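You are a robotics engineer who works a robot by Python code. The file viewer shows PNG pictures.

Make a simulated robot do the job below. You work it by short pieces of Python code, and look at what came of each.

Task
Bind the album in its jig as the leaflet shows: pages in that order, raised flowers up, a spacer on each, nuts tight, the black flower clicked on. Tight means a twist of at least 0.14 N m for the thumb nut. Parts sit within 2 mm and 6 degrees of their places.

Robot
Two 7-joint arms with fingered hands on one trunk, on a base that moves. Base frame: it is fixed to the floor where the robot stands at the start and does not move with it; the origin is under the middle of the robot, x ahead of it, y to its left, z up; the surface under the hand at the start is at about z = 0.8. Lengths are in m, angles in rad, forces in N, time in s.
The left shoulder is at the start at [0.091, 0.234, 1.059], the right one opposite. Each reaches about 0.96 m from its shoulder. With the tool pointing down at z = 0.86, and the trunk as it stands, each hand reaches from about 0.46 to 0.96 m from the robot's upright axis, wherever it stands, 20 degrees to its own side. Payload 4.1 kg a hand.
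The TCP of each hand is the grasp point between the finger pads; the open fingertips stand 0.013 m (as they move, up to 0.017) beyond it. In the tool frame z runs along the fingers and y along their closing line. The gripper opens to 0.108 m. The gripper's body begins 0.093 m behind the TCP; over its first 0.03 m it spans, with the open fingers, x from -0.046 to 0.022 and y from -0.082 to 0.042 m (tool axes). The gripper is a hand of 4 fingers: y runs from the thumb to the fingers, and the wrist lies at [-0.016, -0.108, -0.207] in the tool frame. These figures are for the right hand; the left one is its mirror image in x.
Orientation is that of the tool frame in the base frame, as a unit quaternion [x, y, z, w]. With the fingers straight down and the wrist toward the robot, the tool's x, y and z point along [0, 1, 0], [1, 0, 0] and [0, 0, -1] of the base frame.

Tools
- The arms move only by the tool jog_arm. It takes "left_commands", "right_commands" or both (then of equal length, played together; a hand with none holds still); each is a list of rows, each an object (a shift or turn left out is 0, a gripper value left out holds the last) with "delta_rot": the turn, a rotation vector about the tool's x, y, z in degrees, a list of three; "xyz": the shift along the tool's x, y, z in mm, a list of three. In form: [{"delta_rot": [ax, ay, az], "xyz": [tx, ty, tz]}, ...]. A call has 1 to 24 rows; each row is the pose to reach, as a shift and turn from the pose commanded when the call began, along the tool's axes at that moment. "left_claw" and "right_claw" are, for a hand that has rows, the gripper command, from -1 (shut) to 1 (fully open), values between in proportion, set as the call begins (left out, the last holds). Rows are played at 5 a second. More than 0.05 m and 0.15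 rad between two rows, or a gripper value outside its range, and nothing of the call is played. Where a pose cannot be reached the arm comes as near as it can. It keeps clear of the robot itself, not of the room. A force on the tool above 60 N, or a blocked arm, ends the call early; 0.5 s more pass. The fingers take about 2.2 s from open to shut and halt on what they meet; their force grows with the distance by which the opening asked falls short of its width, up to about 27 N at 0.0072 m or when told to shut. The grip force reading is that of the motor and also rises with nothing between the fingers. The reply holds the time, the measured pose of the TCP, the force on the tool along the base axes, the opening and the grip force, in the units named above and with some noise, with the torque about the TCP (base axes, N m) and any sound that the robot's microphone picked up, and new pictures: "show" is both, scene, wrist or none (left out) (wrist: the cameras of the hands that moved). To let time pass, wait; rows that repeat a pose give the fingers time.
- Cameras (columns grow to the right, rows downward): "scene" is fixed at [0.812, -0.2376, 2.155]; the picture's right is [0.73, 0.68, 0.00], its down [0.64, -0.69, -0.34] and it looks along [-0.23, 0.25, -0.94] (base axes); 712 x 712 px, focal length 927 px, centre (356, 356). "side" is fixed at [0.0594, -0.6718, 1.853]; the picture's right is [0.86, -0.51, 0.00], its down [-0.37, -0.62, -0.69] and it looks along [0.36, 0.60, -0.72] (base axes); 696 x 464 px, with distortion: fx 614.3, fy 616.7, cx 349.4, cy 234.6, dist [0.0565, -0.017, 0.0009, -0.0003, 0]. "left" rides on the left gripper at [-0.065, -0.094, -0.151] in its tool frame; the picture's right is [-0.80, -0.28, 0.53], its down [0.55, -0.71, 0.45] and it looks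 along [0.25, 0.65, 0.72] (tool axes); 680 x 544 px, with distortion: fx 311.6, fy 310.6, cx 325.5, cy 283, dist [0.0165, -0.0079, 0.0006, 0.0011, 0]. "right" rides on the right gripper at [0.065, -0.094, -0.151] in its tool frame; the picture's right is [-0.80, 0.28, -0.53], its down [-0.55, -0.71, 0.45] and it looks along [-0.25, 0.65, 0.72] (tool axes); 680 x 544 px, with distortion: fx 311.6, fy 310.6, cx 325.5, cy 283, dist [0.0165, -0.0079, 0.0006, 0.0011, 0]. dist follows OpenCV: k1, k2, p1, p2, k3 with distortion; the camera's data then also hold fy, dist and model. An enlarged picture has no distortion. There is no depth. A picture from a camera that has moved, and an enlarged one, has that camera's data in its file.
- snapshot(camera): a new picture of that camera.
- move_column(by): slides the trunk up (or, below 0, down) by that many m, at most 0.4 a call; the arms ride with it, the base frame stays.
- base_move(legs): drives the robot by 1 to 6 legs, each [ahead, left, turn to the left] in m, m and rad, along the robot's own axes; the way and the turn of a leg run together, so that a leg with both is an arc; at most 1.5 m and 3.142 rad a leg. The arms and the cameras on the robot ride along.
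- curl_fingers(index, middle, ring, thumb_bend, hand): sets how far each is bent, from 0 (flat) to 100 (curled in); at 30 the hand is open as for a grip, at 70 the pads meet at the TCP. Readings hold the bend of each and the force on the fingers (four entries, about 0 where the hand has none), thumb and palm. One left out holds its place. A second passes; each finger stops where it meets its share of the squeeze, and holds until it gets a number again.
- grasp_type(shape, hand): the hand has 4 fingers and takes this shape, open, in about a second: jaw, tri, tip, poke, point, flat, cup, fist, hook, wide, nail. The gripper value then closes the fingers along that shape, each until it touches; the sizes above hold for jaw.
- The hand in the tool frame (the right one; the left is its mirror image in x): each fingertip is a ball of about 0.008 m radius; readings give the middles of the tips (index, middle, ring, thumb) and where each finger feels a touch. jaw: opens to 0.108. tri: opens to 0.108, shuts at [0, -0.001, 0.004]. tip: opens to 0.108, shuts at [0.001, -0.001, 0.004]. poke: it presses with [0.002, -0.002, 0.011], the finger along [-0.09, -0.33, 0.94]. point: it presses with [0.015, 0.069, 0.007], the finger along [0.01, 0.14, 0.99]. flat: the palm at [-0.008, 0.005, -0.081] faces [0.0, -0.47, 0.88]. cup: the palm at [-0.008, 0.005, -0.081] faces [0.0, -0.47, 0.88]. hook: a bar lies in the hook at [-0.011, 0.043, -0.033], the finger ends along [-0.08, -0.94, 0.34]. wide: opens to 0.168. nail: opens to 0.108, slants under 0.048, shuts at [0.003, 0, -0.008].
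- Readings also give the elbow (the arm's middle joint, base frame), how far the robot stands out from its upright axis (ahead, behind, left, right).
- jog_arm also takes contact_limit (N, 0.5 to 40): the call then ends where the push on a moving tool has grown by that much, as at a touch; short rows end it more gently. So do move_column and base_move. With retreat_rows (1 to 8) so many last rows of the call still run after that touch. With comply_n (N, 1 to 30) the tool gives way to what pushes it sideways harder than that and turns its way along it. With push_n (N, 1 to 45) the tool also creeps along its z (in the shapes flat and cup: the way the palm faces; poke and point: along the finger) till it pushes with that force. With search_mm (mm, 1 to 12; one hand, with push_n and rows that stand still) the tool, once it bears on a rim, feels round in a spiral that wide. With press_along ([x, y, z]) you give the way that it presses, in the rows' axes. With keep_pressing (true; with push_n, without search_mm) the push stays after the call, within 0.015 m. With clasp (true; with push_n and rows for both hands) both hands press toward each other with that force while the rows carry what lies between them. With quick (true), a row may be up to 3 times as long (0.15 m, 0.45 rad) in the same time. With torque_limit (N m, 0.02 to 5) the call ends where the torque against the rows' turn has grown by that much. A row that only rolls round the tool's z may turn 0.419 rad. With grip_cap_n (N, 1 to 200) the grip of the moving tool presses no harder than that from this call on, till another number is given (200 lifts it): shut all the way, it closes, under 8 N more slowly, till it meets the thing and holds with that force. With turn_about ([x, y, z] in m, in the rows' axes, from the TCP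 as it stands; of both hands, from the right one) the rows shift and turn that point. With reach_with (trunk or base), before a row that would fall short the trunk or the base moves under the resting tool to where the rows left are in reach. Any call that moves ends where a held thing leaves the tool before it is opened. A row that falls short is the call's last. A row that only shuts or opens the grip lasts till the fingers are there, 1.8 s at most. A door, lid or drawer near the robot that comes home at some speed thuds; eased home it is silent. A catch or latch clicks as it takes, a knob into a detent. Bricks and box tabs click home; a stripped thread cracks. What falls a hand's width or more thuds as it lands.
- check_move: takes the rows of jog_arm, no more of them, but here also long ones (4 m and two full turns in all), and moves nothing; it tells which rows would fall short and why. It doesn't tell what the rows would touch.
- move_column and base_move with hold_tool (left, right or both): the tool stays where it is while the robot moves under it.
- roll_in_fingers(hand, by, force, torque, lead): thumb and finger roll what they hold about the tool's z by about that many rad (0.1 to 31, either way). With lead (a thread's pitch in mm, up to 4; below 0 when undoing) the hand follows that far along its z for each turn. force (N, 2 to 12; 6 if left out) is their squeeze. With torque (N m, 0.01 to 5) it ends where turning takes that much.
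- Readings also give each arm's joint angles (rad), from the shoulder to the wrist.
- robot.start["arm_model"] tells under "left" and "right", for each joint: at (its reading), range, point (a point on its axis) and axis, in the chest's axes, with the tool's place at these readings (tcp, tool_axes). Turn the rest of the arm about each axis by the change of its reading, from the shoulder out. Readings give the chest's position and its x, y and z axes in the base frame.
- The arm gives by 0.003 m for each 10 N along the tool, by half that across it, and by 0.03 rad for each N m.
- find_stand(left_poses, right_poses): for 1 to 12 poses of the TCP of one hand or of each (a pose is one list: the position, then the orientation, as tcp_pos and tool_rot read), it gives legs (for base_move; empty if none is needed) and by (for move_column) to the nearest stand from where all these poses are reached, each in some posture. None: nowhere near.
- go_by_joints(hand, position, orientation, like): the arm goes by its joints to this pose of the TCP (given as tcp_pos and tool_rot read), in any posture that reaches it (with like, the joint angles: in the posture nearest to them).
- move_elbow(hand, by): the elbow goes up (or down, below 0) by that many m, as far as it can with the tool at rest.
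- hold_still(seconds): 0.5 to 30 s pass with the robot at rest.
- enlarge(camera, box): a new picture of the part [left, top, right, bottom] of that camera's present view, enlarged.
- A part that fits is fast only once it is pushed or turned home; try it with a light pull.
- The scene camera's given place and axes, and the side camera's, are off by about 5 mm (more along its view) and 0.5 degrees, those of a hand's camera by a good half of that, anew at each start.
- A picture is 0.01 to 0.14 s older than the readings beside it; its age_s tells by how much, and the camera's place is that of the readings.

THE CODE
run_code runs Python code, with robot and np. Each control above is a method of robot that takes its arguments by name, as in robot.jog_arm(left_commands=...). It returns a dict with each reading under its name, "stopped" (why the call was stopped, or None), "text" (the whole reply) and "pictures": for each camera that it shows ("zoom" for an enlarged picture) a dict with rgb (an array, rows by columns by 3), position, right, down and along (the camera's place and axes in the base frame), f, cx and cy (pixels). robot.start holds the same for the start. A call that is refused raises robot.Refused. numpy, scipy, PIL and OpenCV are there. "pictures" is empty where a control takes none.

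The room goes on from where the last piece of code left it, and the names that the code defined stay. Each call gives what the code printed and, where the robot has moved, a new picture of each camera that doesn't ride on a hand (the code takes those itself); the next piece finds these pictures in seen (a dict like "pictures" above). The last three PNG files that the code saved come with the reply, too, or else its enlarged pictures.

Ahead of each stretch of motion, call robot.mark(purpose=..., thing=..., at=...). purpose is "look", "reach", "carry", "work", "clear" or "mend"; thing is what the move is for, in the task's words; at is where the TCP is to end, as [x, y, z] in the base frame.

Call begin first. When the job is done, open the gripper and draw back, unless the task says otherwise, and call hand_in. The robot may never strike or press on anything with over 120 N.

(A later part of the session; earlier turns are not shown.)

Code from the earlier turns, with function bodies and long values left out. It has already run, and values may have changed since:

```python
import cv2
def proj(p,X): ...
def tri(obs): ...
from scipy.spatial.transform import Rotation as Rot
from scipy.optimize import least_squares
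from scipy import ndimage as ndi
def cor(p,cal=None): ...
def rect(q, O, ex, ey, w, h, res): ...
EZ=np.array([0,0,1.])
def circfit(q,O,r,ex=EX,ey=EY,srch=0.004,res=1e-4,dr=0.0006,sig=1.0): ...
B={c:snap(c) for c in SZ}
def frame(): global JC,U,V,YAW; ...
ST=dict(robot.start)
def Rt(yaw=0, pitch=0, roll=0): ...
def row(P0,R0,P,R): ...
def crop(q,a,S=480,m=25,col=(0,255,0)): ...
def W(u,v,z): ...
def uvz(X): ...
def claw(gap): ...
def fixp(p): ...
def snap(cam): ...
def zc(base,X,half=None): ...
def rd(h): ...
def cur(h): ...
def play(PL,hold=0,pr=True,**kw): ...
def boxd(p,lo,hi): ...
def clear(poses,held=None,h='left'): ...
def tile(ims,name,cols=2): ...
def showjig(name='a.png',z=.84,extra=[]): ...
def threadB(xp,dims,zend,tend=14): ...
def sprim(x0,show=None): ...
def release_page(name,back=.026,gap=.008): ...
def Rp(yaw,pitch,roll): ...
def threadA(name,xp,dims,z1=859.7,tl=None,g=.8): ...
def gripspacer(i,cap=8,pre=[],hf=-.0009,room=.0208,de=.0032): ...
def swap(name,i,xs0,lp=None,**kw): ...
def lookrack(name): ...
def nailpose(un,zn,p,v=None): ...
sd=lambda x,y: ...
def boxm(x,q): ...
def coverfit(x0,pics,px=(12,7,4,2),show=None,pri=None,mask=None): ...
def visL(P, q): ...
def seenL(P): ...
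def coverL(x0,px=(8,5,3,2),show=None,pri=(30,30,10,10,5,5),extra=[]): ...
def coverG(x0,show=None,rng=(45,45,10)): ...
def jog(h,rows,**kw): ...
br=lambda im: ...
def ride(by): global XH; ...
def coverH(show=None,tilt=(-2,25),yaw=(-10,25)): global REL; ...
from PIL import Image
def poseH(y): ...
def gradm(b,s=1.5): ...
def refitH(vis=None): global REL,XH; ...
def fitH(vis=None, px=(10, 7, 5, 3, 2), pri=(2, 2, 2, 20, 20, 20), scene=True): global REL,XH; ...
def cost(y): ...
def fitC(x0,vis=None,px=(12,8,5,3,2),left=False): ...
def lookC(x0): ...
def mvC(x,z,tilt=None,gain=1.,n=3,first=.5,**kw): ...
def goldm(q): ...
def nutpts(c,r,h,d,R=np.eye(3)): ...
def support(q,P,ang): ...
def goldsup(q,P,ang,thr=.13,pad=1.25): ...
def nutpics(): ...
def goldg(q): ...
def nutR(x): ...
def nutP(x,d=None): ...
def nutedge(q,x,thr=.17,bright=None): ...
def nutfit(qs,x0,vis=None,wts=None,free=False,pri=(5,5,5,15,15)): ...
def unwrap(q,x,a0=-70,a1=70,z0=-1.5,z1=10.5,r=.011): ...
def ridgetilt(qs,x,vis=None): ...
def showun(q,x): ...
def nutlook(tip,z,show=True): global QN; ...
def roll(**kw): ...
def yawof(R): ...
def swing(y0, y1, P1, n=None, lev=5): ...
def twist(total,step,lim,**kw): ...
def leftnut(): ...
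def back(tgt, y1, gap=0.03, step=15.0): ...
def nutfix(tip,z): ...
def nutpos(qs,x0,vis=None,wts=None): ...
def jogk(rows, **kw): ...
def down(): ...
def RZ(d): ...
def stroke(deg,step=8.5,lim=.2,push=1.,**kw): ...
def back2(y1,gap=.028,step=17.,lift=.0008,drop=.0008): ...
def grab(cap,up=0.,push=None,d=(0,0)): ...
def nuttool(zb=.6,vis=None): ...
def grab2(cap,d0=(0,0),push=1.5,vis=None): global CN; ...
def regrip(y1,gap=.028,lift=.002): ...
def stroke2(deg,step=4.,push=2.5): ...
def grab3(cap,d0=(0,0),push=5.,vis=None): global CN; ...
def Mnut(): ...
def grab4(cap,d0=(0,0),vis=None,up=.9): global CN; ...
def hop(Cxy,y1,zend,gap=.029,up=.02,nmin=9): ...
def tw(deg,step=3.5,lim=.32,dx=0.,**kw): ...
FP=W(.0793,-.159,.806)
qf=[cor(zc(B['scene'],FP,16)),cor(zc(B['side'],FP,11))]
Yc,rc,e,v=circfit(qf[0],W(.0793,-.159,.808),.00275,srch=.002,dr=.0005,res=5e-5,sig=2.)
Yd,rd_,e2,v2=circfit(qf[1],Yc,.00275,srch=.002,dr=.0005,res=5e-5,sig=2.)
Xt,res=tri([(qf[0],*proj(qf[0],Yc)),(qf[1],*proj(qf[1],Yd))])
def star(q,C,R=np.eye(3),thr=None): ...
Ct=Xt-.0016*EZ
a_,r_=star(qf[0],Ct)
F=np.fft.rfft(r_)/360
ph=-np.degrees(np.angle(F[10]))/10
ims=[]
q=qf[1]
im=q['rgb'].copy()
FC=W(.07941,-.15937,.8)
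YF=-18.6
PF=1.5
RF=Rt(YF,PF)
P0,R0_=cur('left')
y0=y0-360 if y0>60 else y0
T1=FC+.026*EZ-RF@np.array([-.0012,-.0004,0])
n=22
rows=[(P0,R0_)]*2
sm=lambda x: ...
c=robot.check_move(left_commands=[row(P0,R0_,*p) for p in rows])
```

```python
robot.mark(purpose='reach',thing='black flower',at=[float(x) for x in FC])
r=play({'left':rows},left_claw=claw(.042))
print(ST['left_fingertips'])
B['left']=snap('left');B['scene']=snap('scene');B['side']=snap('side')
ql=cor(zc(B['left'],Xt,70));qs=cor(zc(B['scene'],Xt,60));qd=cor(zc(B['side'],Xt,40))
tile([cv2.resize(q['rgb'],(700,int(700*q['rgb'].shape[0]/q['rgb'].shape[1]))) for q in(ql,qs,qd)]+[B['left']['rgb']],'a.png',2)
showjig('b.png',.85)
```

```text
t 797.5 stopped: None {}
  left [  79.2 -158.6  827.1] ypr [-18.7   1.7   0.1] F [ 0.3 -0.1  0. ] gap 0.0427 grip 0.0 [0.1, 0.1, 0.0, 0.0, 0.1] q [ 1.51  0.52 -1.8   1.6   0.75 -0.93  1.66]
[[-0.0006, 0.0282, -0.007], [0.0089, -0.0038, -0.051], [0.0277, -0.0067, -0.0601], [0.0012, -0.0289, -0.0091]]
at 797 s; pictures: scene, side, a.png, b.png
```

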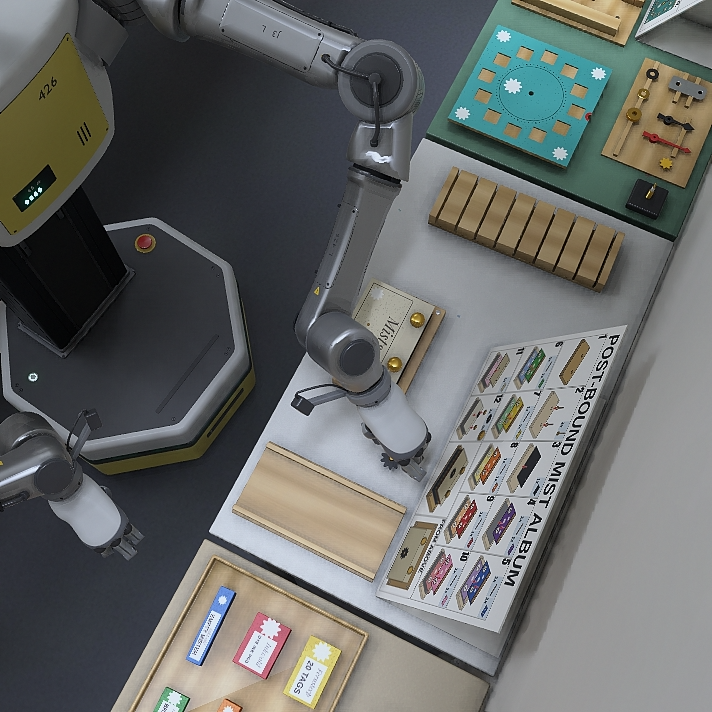

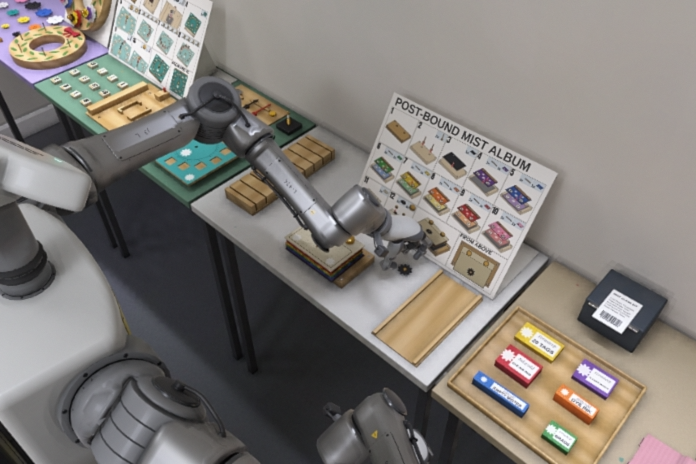

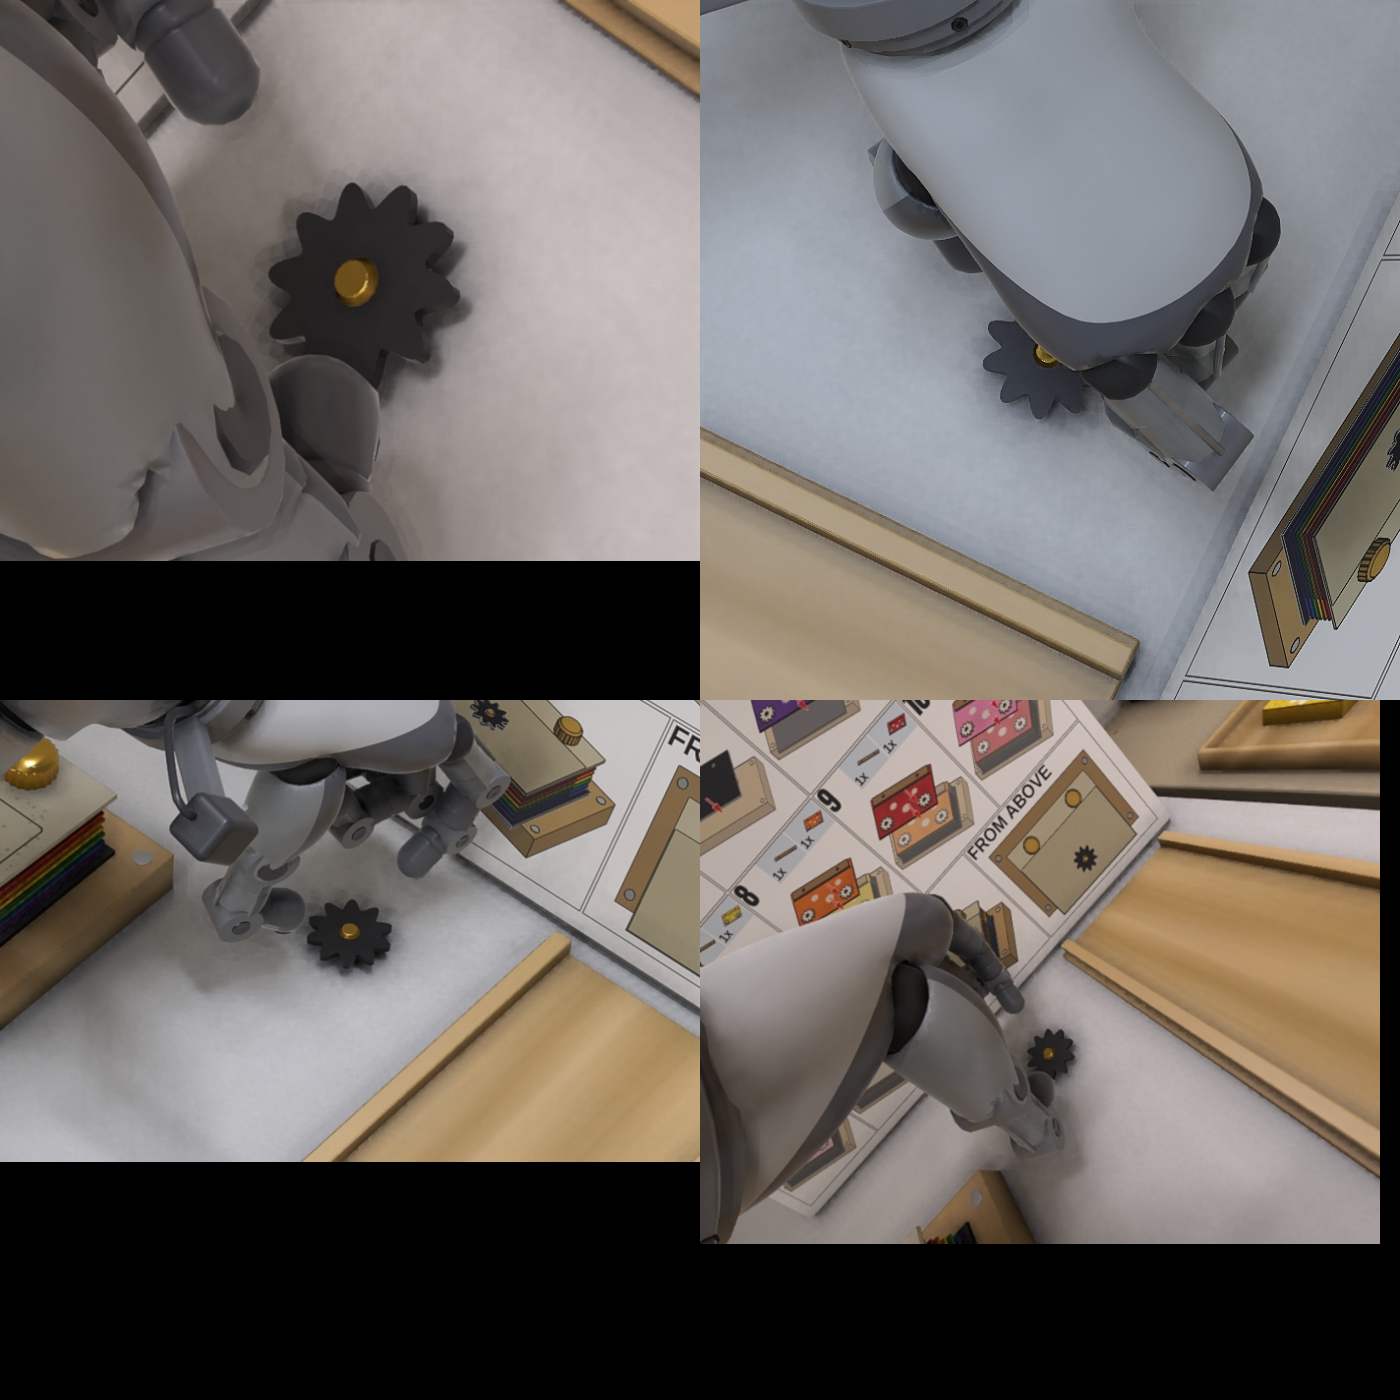

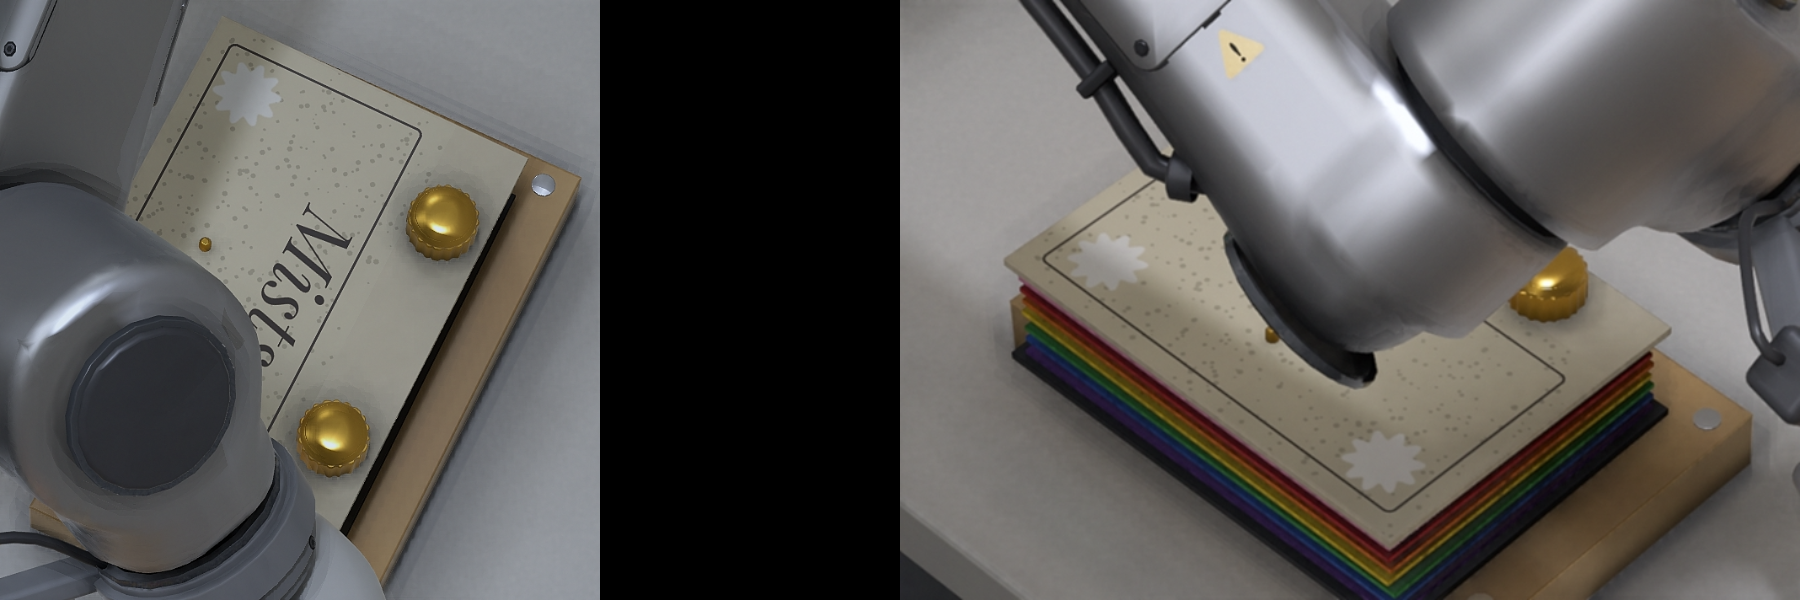

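```python
ims=[]
for q in (cor(zc(B['left'],Xt,46)),cor(zc(B['side'],Xt,39))):
    X,rr,e,vis=circfit(q,Xt,.00285,U,V,srch=.002);ims.append(cv2.resize(vis,(400,400)))
    P,R=cur('left');P2,R2=rd('left')
    print(q['cam'],np.round(uvz(X)*1e3,2),round(rr*1e3,2),'tool(rd)',np.round(R2.T@(X-P2)*1e3,2))
print(np.round(uvz(cur('left')[0])*1e3,1))
S0=W(-.039,0,.857)
qs=cor(zc(B['scene'],S0,59));qd=cor(zc(B['side'],S0,38))
for q in(qs,qd):
    a=proj(q,np.array([W(-.039,0,z) for z in(.854,.856,.858,.860)]));print(a.round(1));ims.append(crop(q,a,400,20))
    ims.append(crop(q,a,400,20,(0,0,0))*0+cv2.warpAffine(q['rgb'],np.array([[8,0,200-8*a.mean(0)[0]],[0,8,200-8*a.mean(0)[1]]]),(400,400),flags=cv2.INTER_CUBIC))
tile(ims,'a.png',3)
```

```text
left [  79.76 -159.95  809.57] 2.88 tool(rd) [-1.1   0.44 17.5 ]
side [  79.33 -159.39  809.57] 3.16 tool(rd) [-0.7  -0.16 17.49]
[  79.8 -158.5  826.4]
[[358.7 360.3]
 [358.8 357.3]
 [358.9 354.3]
 [359.  351.3]]
[[345.4 235.2]
 [345.2 231.4]
 [345.  227.7]
 [344.8 223.9]]
at 797 s; pictures: a.png
```

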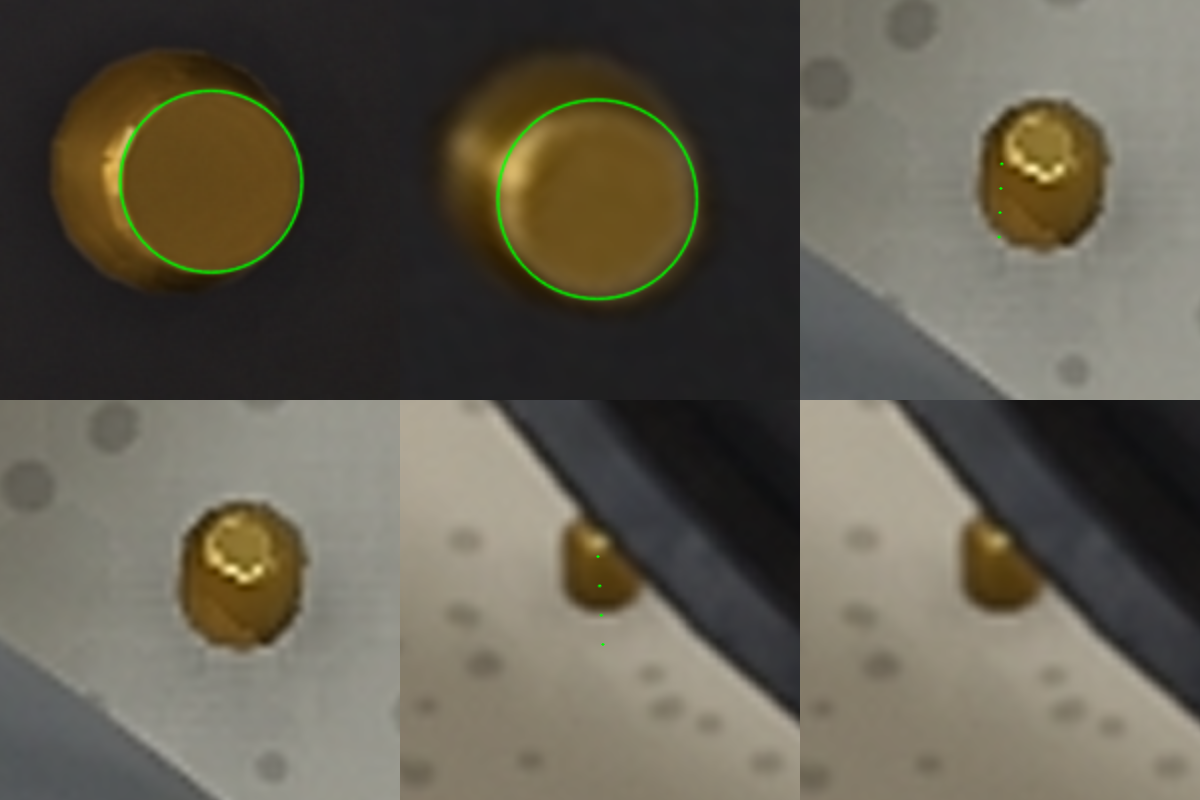

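```python
ms=proj(qs,np.array([W(-.039,0,z) for z in(.854,.856,.858,.860)])).mean(0);md=proj(qd,np.array([W(-.039,0,z) for z in(.854,.856,.858,.860)])).mean(0)
ST_top,res=tri([(qs,*(ms+np.array([41,-56])/8)),(qd,*(md+np.array([-5,-72])/8))]);print(np.round(uvz(ST_top)*1e3,2),np.round(np.array(res)*1e3,2))
ST_base,res=tri([(qs,*(ms+np.array([41,-10])/8)),(qd,*(md+np.array([0,-18])/8))]);print(np.round(uvz(ST_base)*1e3,2),np.round(np.array(res)*1e3,2))
print('stud dia',126/8/qs['f']*((ST_base-qs['position'])@qs['along'])*1e3)
# leaflet last steps
for c in('left','side'):
    pass
p=robot.enlarge(camera='left',box=[240,30,450,290])['pictures']['zoom'];p2=robot.enlarge(camera='scene',box=[380,440,490,600])['pictures']['zoom']
tile([p['rgb'],p2['rgb']],'a.png',2)
```

```text
[-38.12   1.03 860.37] [0. 0.]
[-38.04   0.98 856.74] [0. 0.]
stud dia 3.960124782231614
at 797 s; pictures: a.png
```

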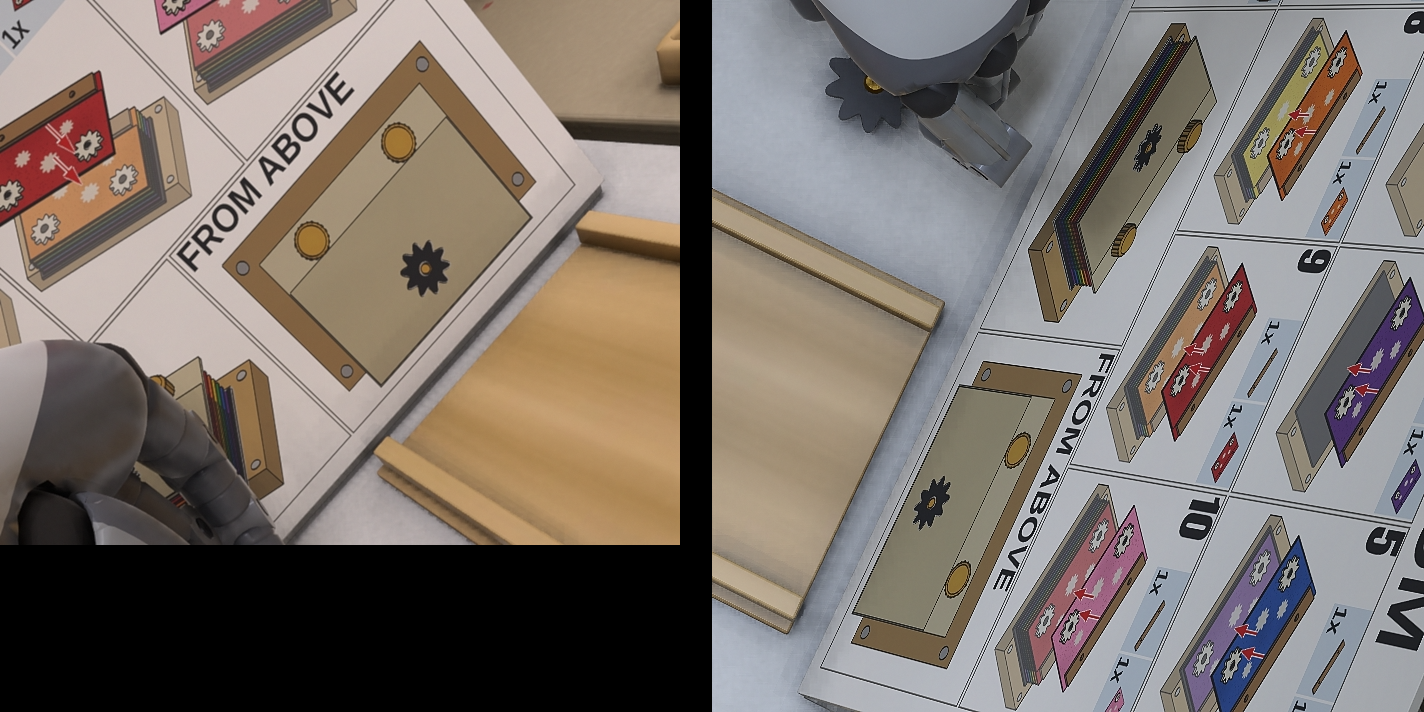

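```python
P,R=cur('left')
Pd=P.copy();Pd[2]=FC[2]+.0015
Pd+=-V*.0003
rows=[(P+(Pd-P)*f,R) for f in(.25,.55,.78,.92,1,1)]
r=play({'left':rows},contact_limit=4)
B['left']=snap('left');B['side']=snap('side')
ql=cor(zc(B['left'],Xt,55));qd=cor(zc(B['side'],Xt,38))
X,rr,e,vis=circfit(ql,Xt,.00285,U,V,srch=.002);P2,R2=rd('left');print(np.round(uvz(X)*1e3,2),round(rr*1e3,2),'tool(rd)',np.round(R2.T@(X-P2)*1e3,2))
tile([ql['rgb'],qd['rgb']],'a.png',2)
```

```text
t 799.3 stopped: None {}
  left [  77.7 -157.8  800.7] ypr [-18.8   1.5  -0. ] F [0.7 0.1 0.6] gap 0.0427 grip 0.2 [0.0, 0.0, 0.0, 0.1, 0.0] q [ 1.47  0.49 -1.82  1.56  0.71 -0.9   1.68]
[  76.85 -158.92  809.57] 2.97 tool(rd) [-1.36 -0.17 -8.92]
at 799 s; pictures: scene, side, a.png
```

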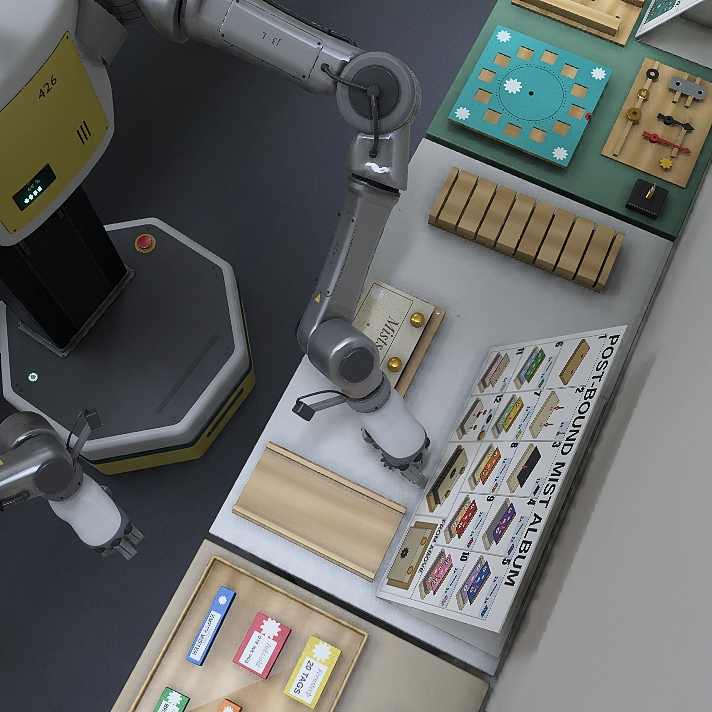

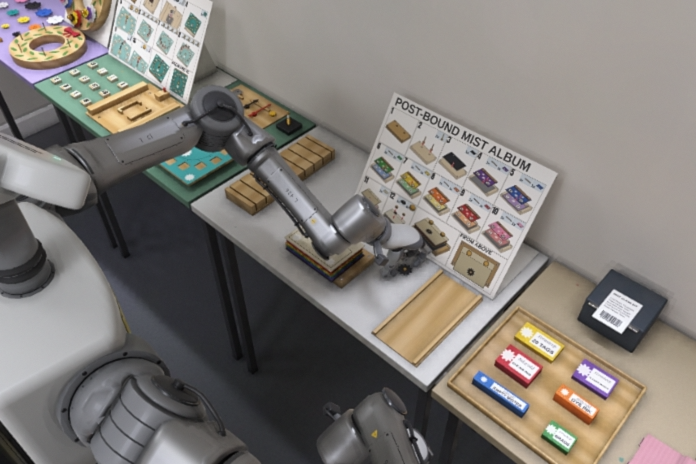

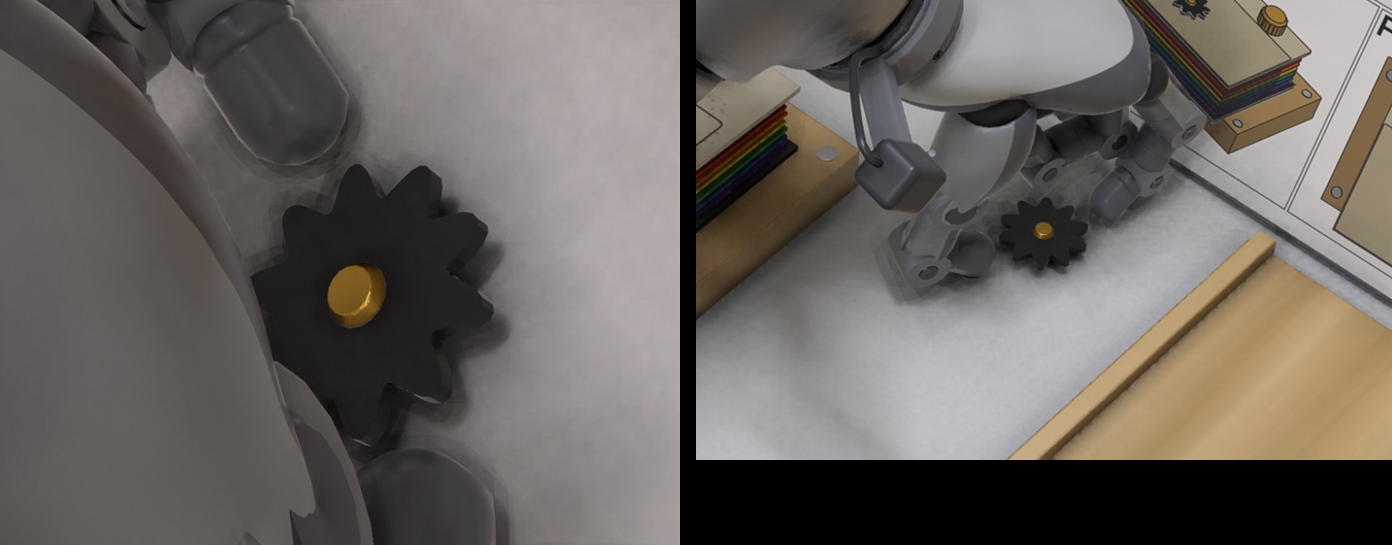

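```python
r=jogk([cur('left')]*2,left_claw=-1,grip_cap_n=6)
print(ST['left_fingertips'])
B['left']=snap('left');B['side']=snap('side')
ql=cor(zc(B['left'],Xt,55));qd=cor(zc(B['side'],Xt,38))
X,rr,e,vis=circfit(ql,Xt,.00285,U,V,srch=.003);P2,R2=rd('left');print(np.round(uvz(X)*1e3,2),round(rr*1e3,2),'tool(rd)',np.round(R2.T@(X-P2)*1e3,2))
X,rr,e,vis=circfit(qd,Xt,.00285,U,V,srch=.003);print(np.round(uvz(X)*1e3,2),round(rr*1e3,2))
tile([ql['rgb'],qd['rgb']],'a.png',2)
```

```text
t 801.0 stopped: None {'left_mean force': [-0.18, -0.07, 0.69]}
  left [  79.  -158.   801.9] ypr [-18.8   1.5  -0.1] F [-0.5 -0.2  1.3] gap 0.0279 grip 5.9 [4.7, 0.0, 0.0, 0.1, 5.1] q [ 1.47  0.49 -1.82  1.56  0.71 -0.9   1.68]
  touch [[-0.0018, 0.0151, -0.006], None, None, [0.0005, -0.017, -0.0059]] M [-0.02, 0.03, 0.03] 
[[-0.003, 0.021, -0.0077], [0.0082, -0.0039, -0.0581], [0.0271, -0.007, -0.0667], [-0.0002, -0.0233, -0.0087]]
[  77.02 -158.77  809.57] 2.97 tool(rd) [-1.33 -1.4  -7.75]
[  77.54 -158.53  809.57] 3.09
at 801 s; pictures: scene, side, a.png
```

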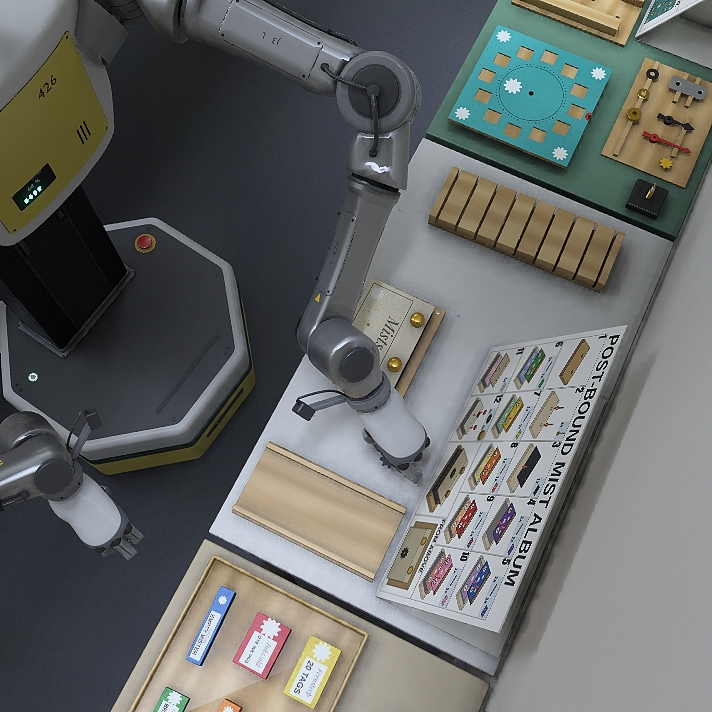

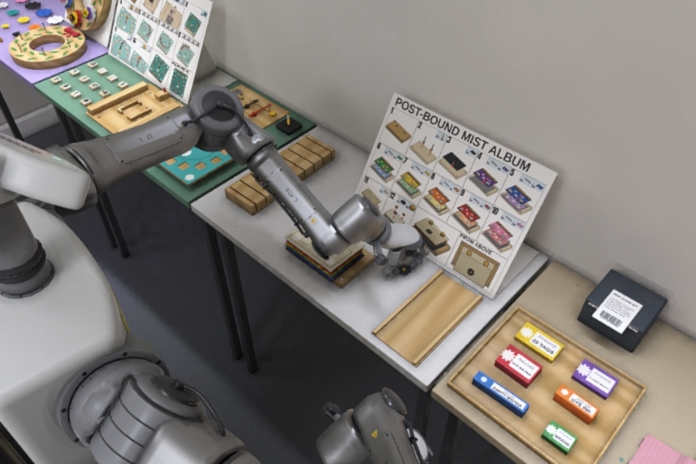

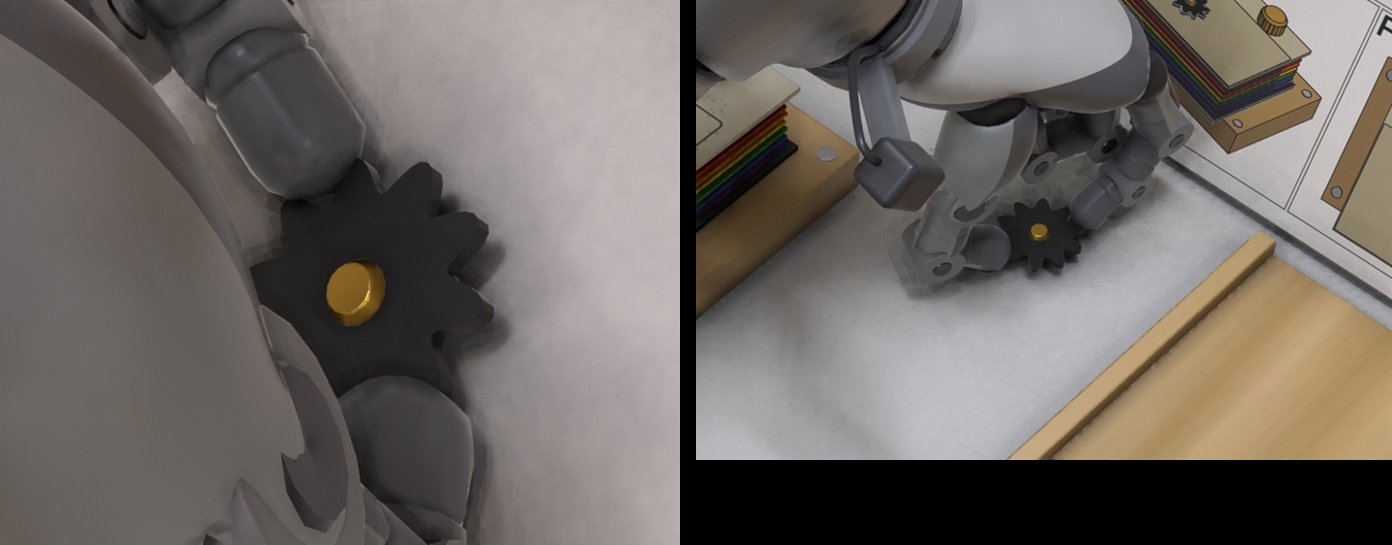

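```python
P,R=cur('left');PG,RG=P.copy(),R.copy()
FL0=B['left'];pix0=robot.enlarge(camera='left',box=[290,290,400,378])['pictures']['zoom']['rgb']
TOP=ST_top.copy()
robot.mark(purpose='carry',thing='black flower',at=[float(x) for x in ST_base+EZ*.002])
r=play({'left':[(P+EZ*d,R) for d in(.002,.006,.012,.019,.025)]})
print(ST.get('left_touch'),ST['left_fingertips'])
pix1=robot.enlarge(camera='left',box=[290,290,400,378])['pictures']['zoom']['rgb']
B['side']=snap('side');qd=cor(zc(B['side'],Xt+EZ*.025,38))
tile([pix0,pix1,qd['rgb']],'a.png',2)
```

```text
t 802.3 stopped: None {}
  left [  80.  -159.4  826.7] ypr [-18.8   1.7  -0. ] F [0.7 0.2 0.3] gap 0.026 grip 4.6 [2.9, 0.1, 0.1, 0.1, 5.6] q [ 1.5   0.51 -1.8   1.59  0.75 -0.92  1.66]
[[-0.0003, 0.014, -0.0051], None, None, [0.0008, -0.0174, -0.0021]] [[-0.0024, 0.0182, -0.0083], [0.0089, -0.0039, -0.0605], [0.0263, -0.0046, -0.068], [-0.0007, -0.0226, -0.0098]]
at 802 s; pictures: scene, side, a.png
```

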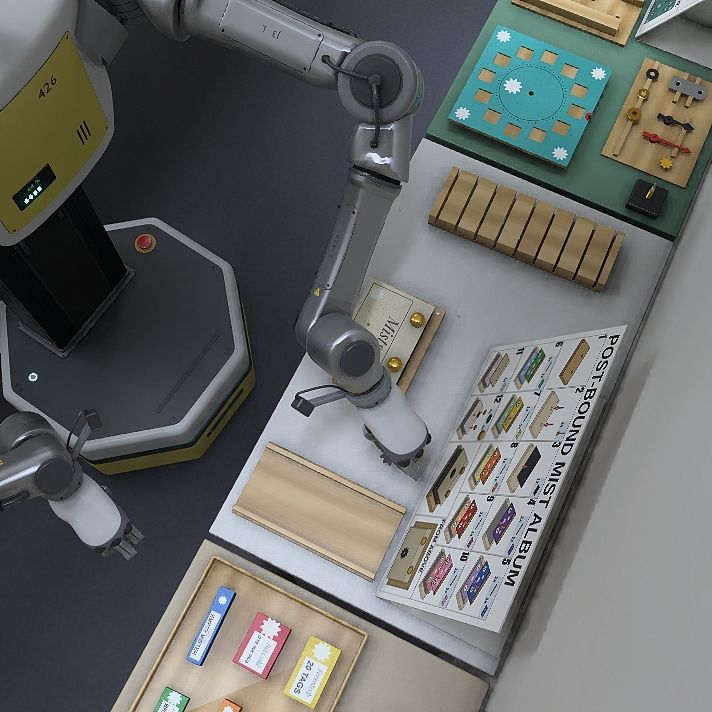

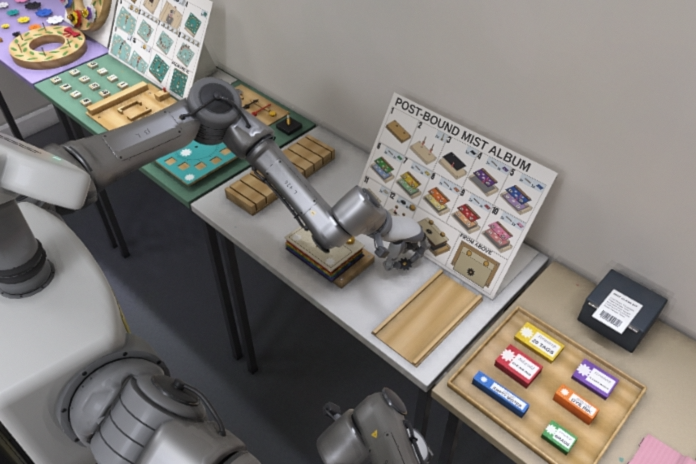

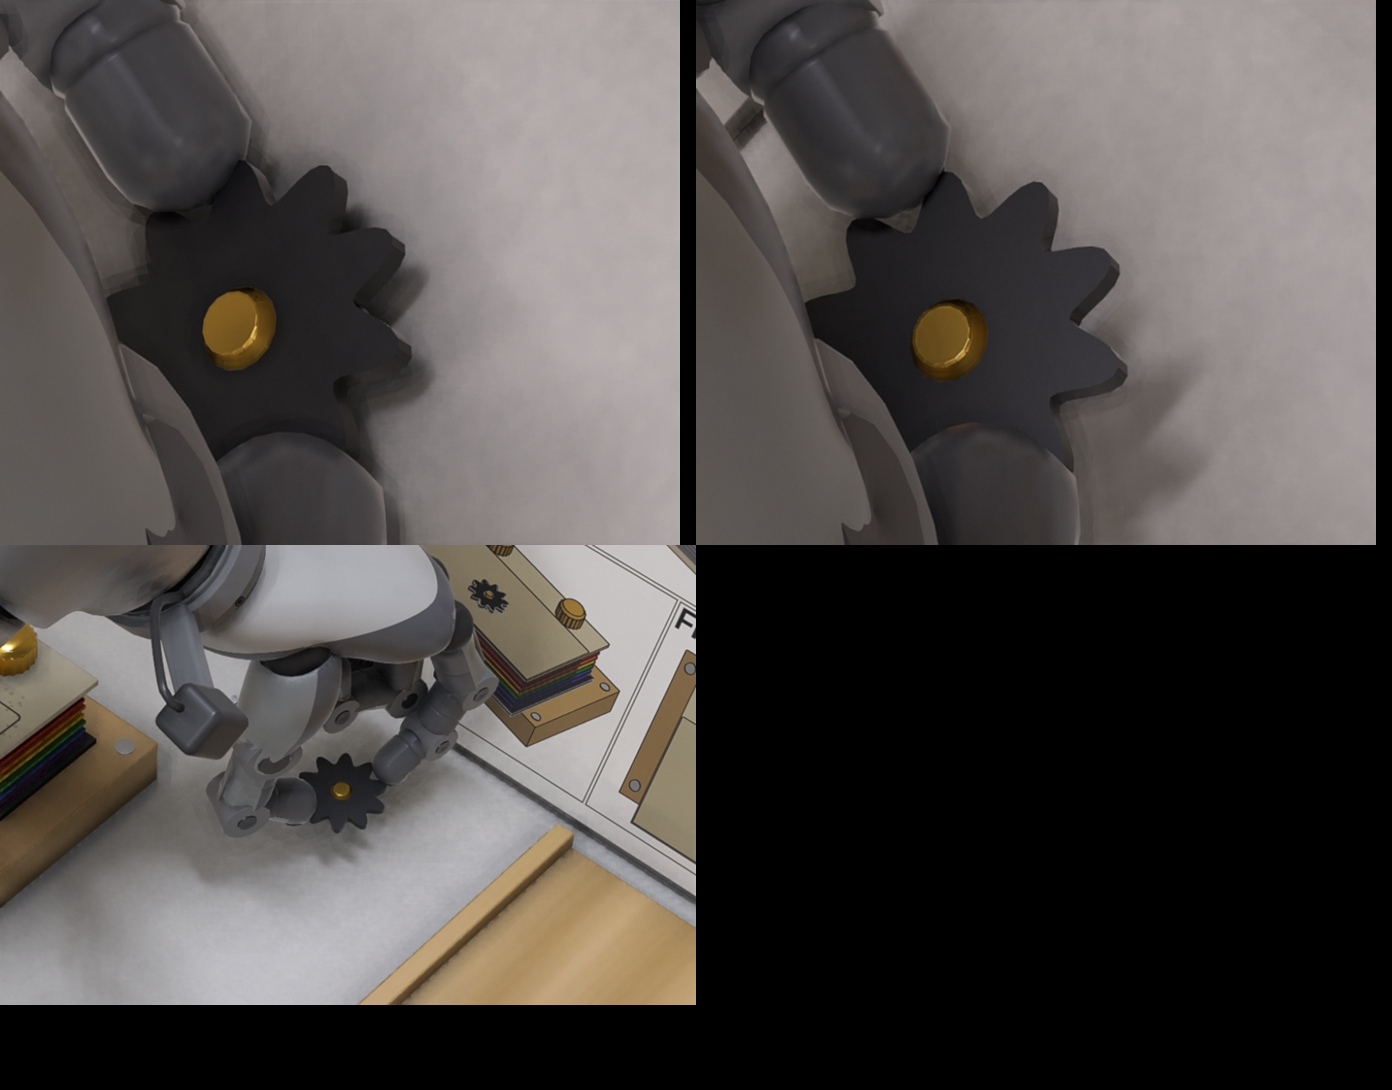

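```python
B['left']=snap('left');B['scene']=snap('scene');B['side']=snap('side')
zl=robot.enlarge(camera='left',box=[295,305,375,369])['pictures']['zoom'];zl['cam']='left';zl=fixp(zl);zl1=cor(zl)
Xh=rd('left')[0]+EZ*.006
zd1=cor(zc(B['side'],Xh,38));zs1=cor(zc(B['scene'],Xh,59))
PR1=rd('left')
tile([cv2.resize(zl1['rgb'],None,fx=1.5,fy=1.5,interpolation=cv2.INTER_CUBIC),crop(zd1,proj(zd1,np.array([Xh])),816,70),crop(zs1,proj(zs1,np.array([Xh])),816,100)],'a.png',2)
print({k:v for k,v in zl1.items() if k!='rgb'})
```

```text
{'position': array([ 0.5332, -0.0138,  0.9731]), 'right': array([-0.3056, -0.7827, -0.5421]), 'down': array([-0.6657,  0.5828, -0.4661]), 'along': array([ 0.6807,  0.2185, -0.6992]), 'f': 2649.2, 'cx': 259.2, 'cy': -187.3, 'age_s': 0.133, 'cam': 'left', 'given': (array([ 0.5304, -0.0154,  0.9747]), array([[-0.3033, -0.667 ,  0.6805],
       [-0.7847,  0.58  ,  0.2188],
       [-0.5407, -0.4676, -0.6993]]))}
at 802 s; pictures: a.png
```

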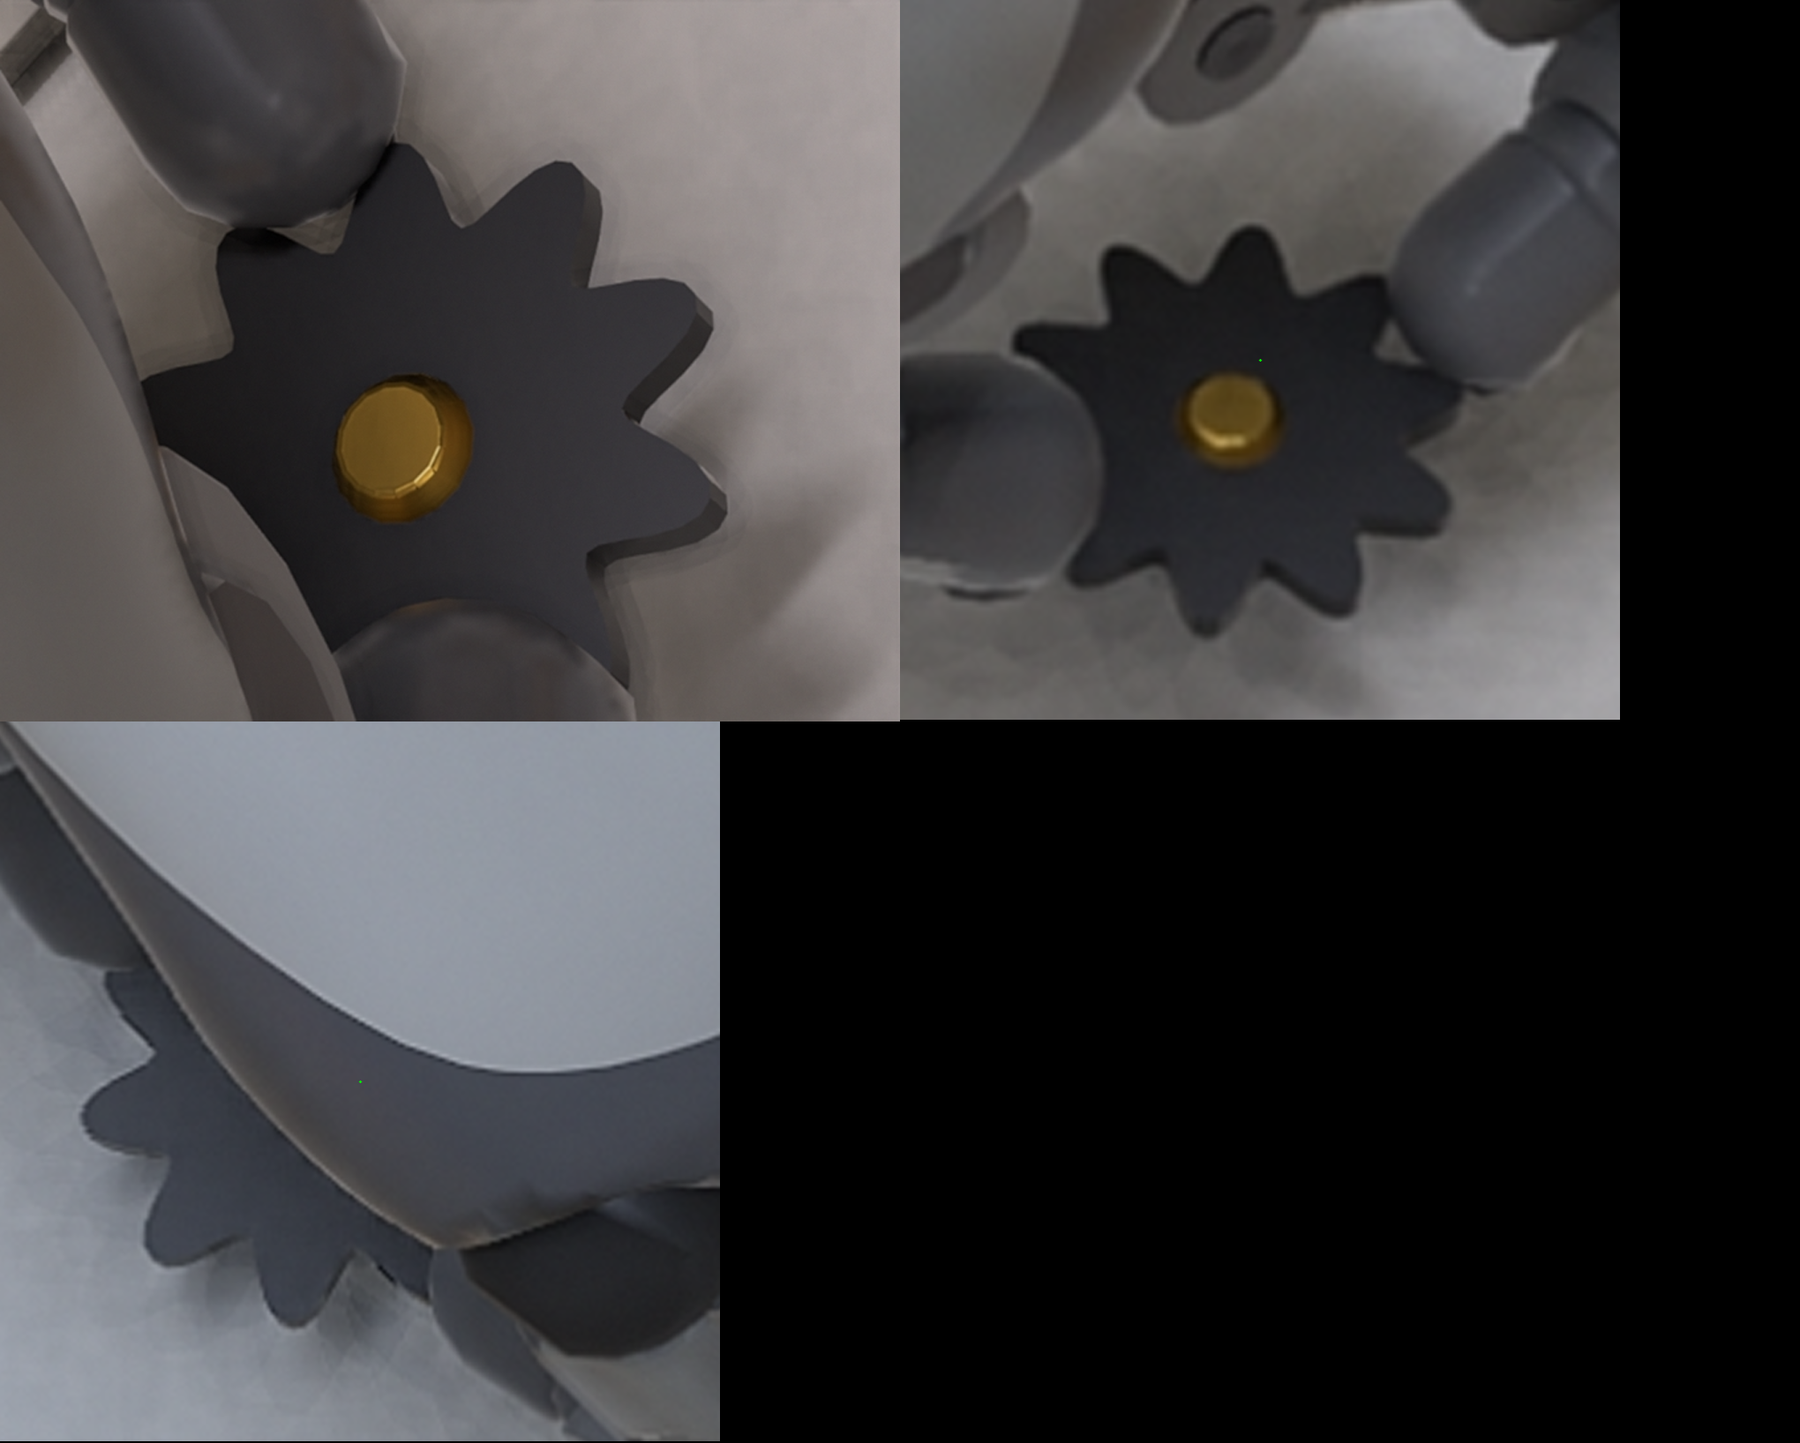

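```python
k=680/900
val={0:(333,253),1:(465,228),2:(586,288),3:(624,408),4:(588,555),-1:(233,348)}
tips={.5:(403,144),1.5:(566,162),2.5:(691,287),3.5:(717,497)}
def fframe(x):
    # x: u,v,z (mm) of the plate's top centre, yaw (of a valley), pitch (front up +), roll
    return W(*(np.array(x[:3])*1e-3)),Rot.from_rotvec(EZ*np.radians(x[3])).as_matrix()@Rot.from_rotvec(-V*np.radians(x[4])).as_matrix()@Rot.from_rotvec(U*np.radians(x[5])).as_matrix()
def fpt(x,a,r,z=0):
    c,R=fframe(x);a=np.radians(np.atleast_1d(a));r=np.atleast_1d(r)
    return c+((np.cos(a)*r)[:,None]*U+(np.sin(a)*r)[:,None]*V+z*EZ)@R.T*1e-3
def res(x,rv=12.2):
    o=[]
    for i,p in val.items():o+=list(proj(zl1,fpt(x,-36*i,rv))[0]-np.array(p)*k+.12)
    for i,p in tips.items():o+=list((proj(zl1,fpt(x,-36*i,17))[0]-np.array(p)*k+.12)*.5)
    o+=list(proj(zl1,fpt(x,0,0,1.6))[0]-np.array([390,438])*k+.12)
    return np.array(o)
s=least_squares(res,[78,-159,831,-18,0,0]);print(s.x.round(2),np.abs(s.fun).max().round(1));xf=s.x
s=least_squares(lambda y:res(y[:6],y[6]),[78,-159,831,-18,0,0,12.2]);print(s.x.round(2),np.abs(s.fun).max().round(1))
c,Rf=fframe(xf);print('tool',np.round(PR1[1].T@(c-PR1[0])*1e3,2))
aa=np.arange(0,360,3.)
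prof=lambda a:12.2+4.8*np.abs(np.sin(np.radians(a*5)))**1.5
tile([crop(q,proj(q,np.vstack([fpt(xf,aa,prof(aa)),fpt(xf,0,0,1.6)])),600,20) for q in(zl1,zd1,zs1)],'a.png',3)
```

```text
[  78.2  -159.86  829.85  -20.06    3.2     7.23] 6.0
[  77.53 -160.05  830.73  -20.08    3.4     7.38   12.07] 6.5
tool [-1.03 -1.48 -3.24]
at 802 s; pictures: a.png
```

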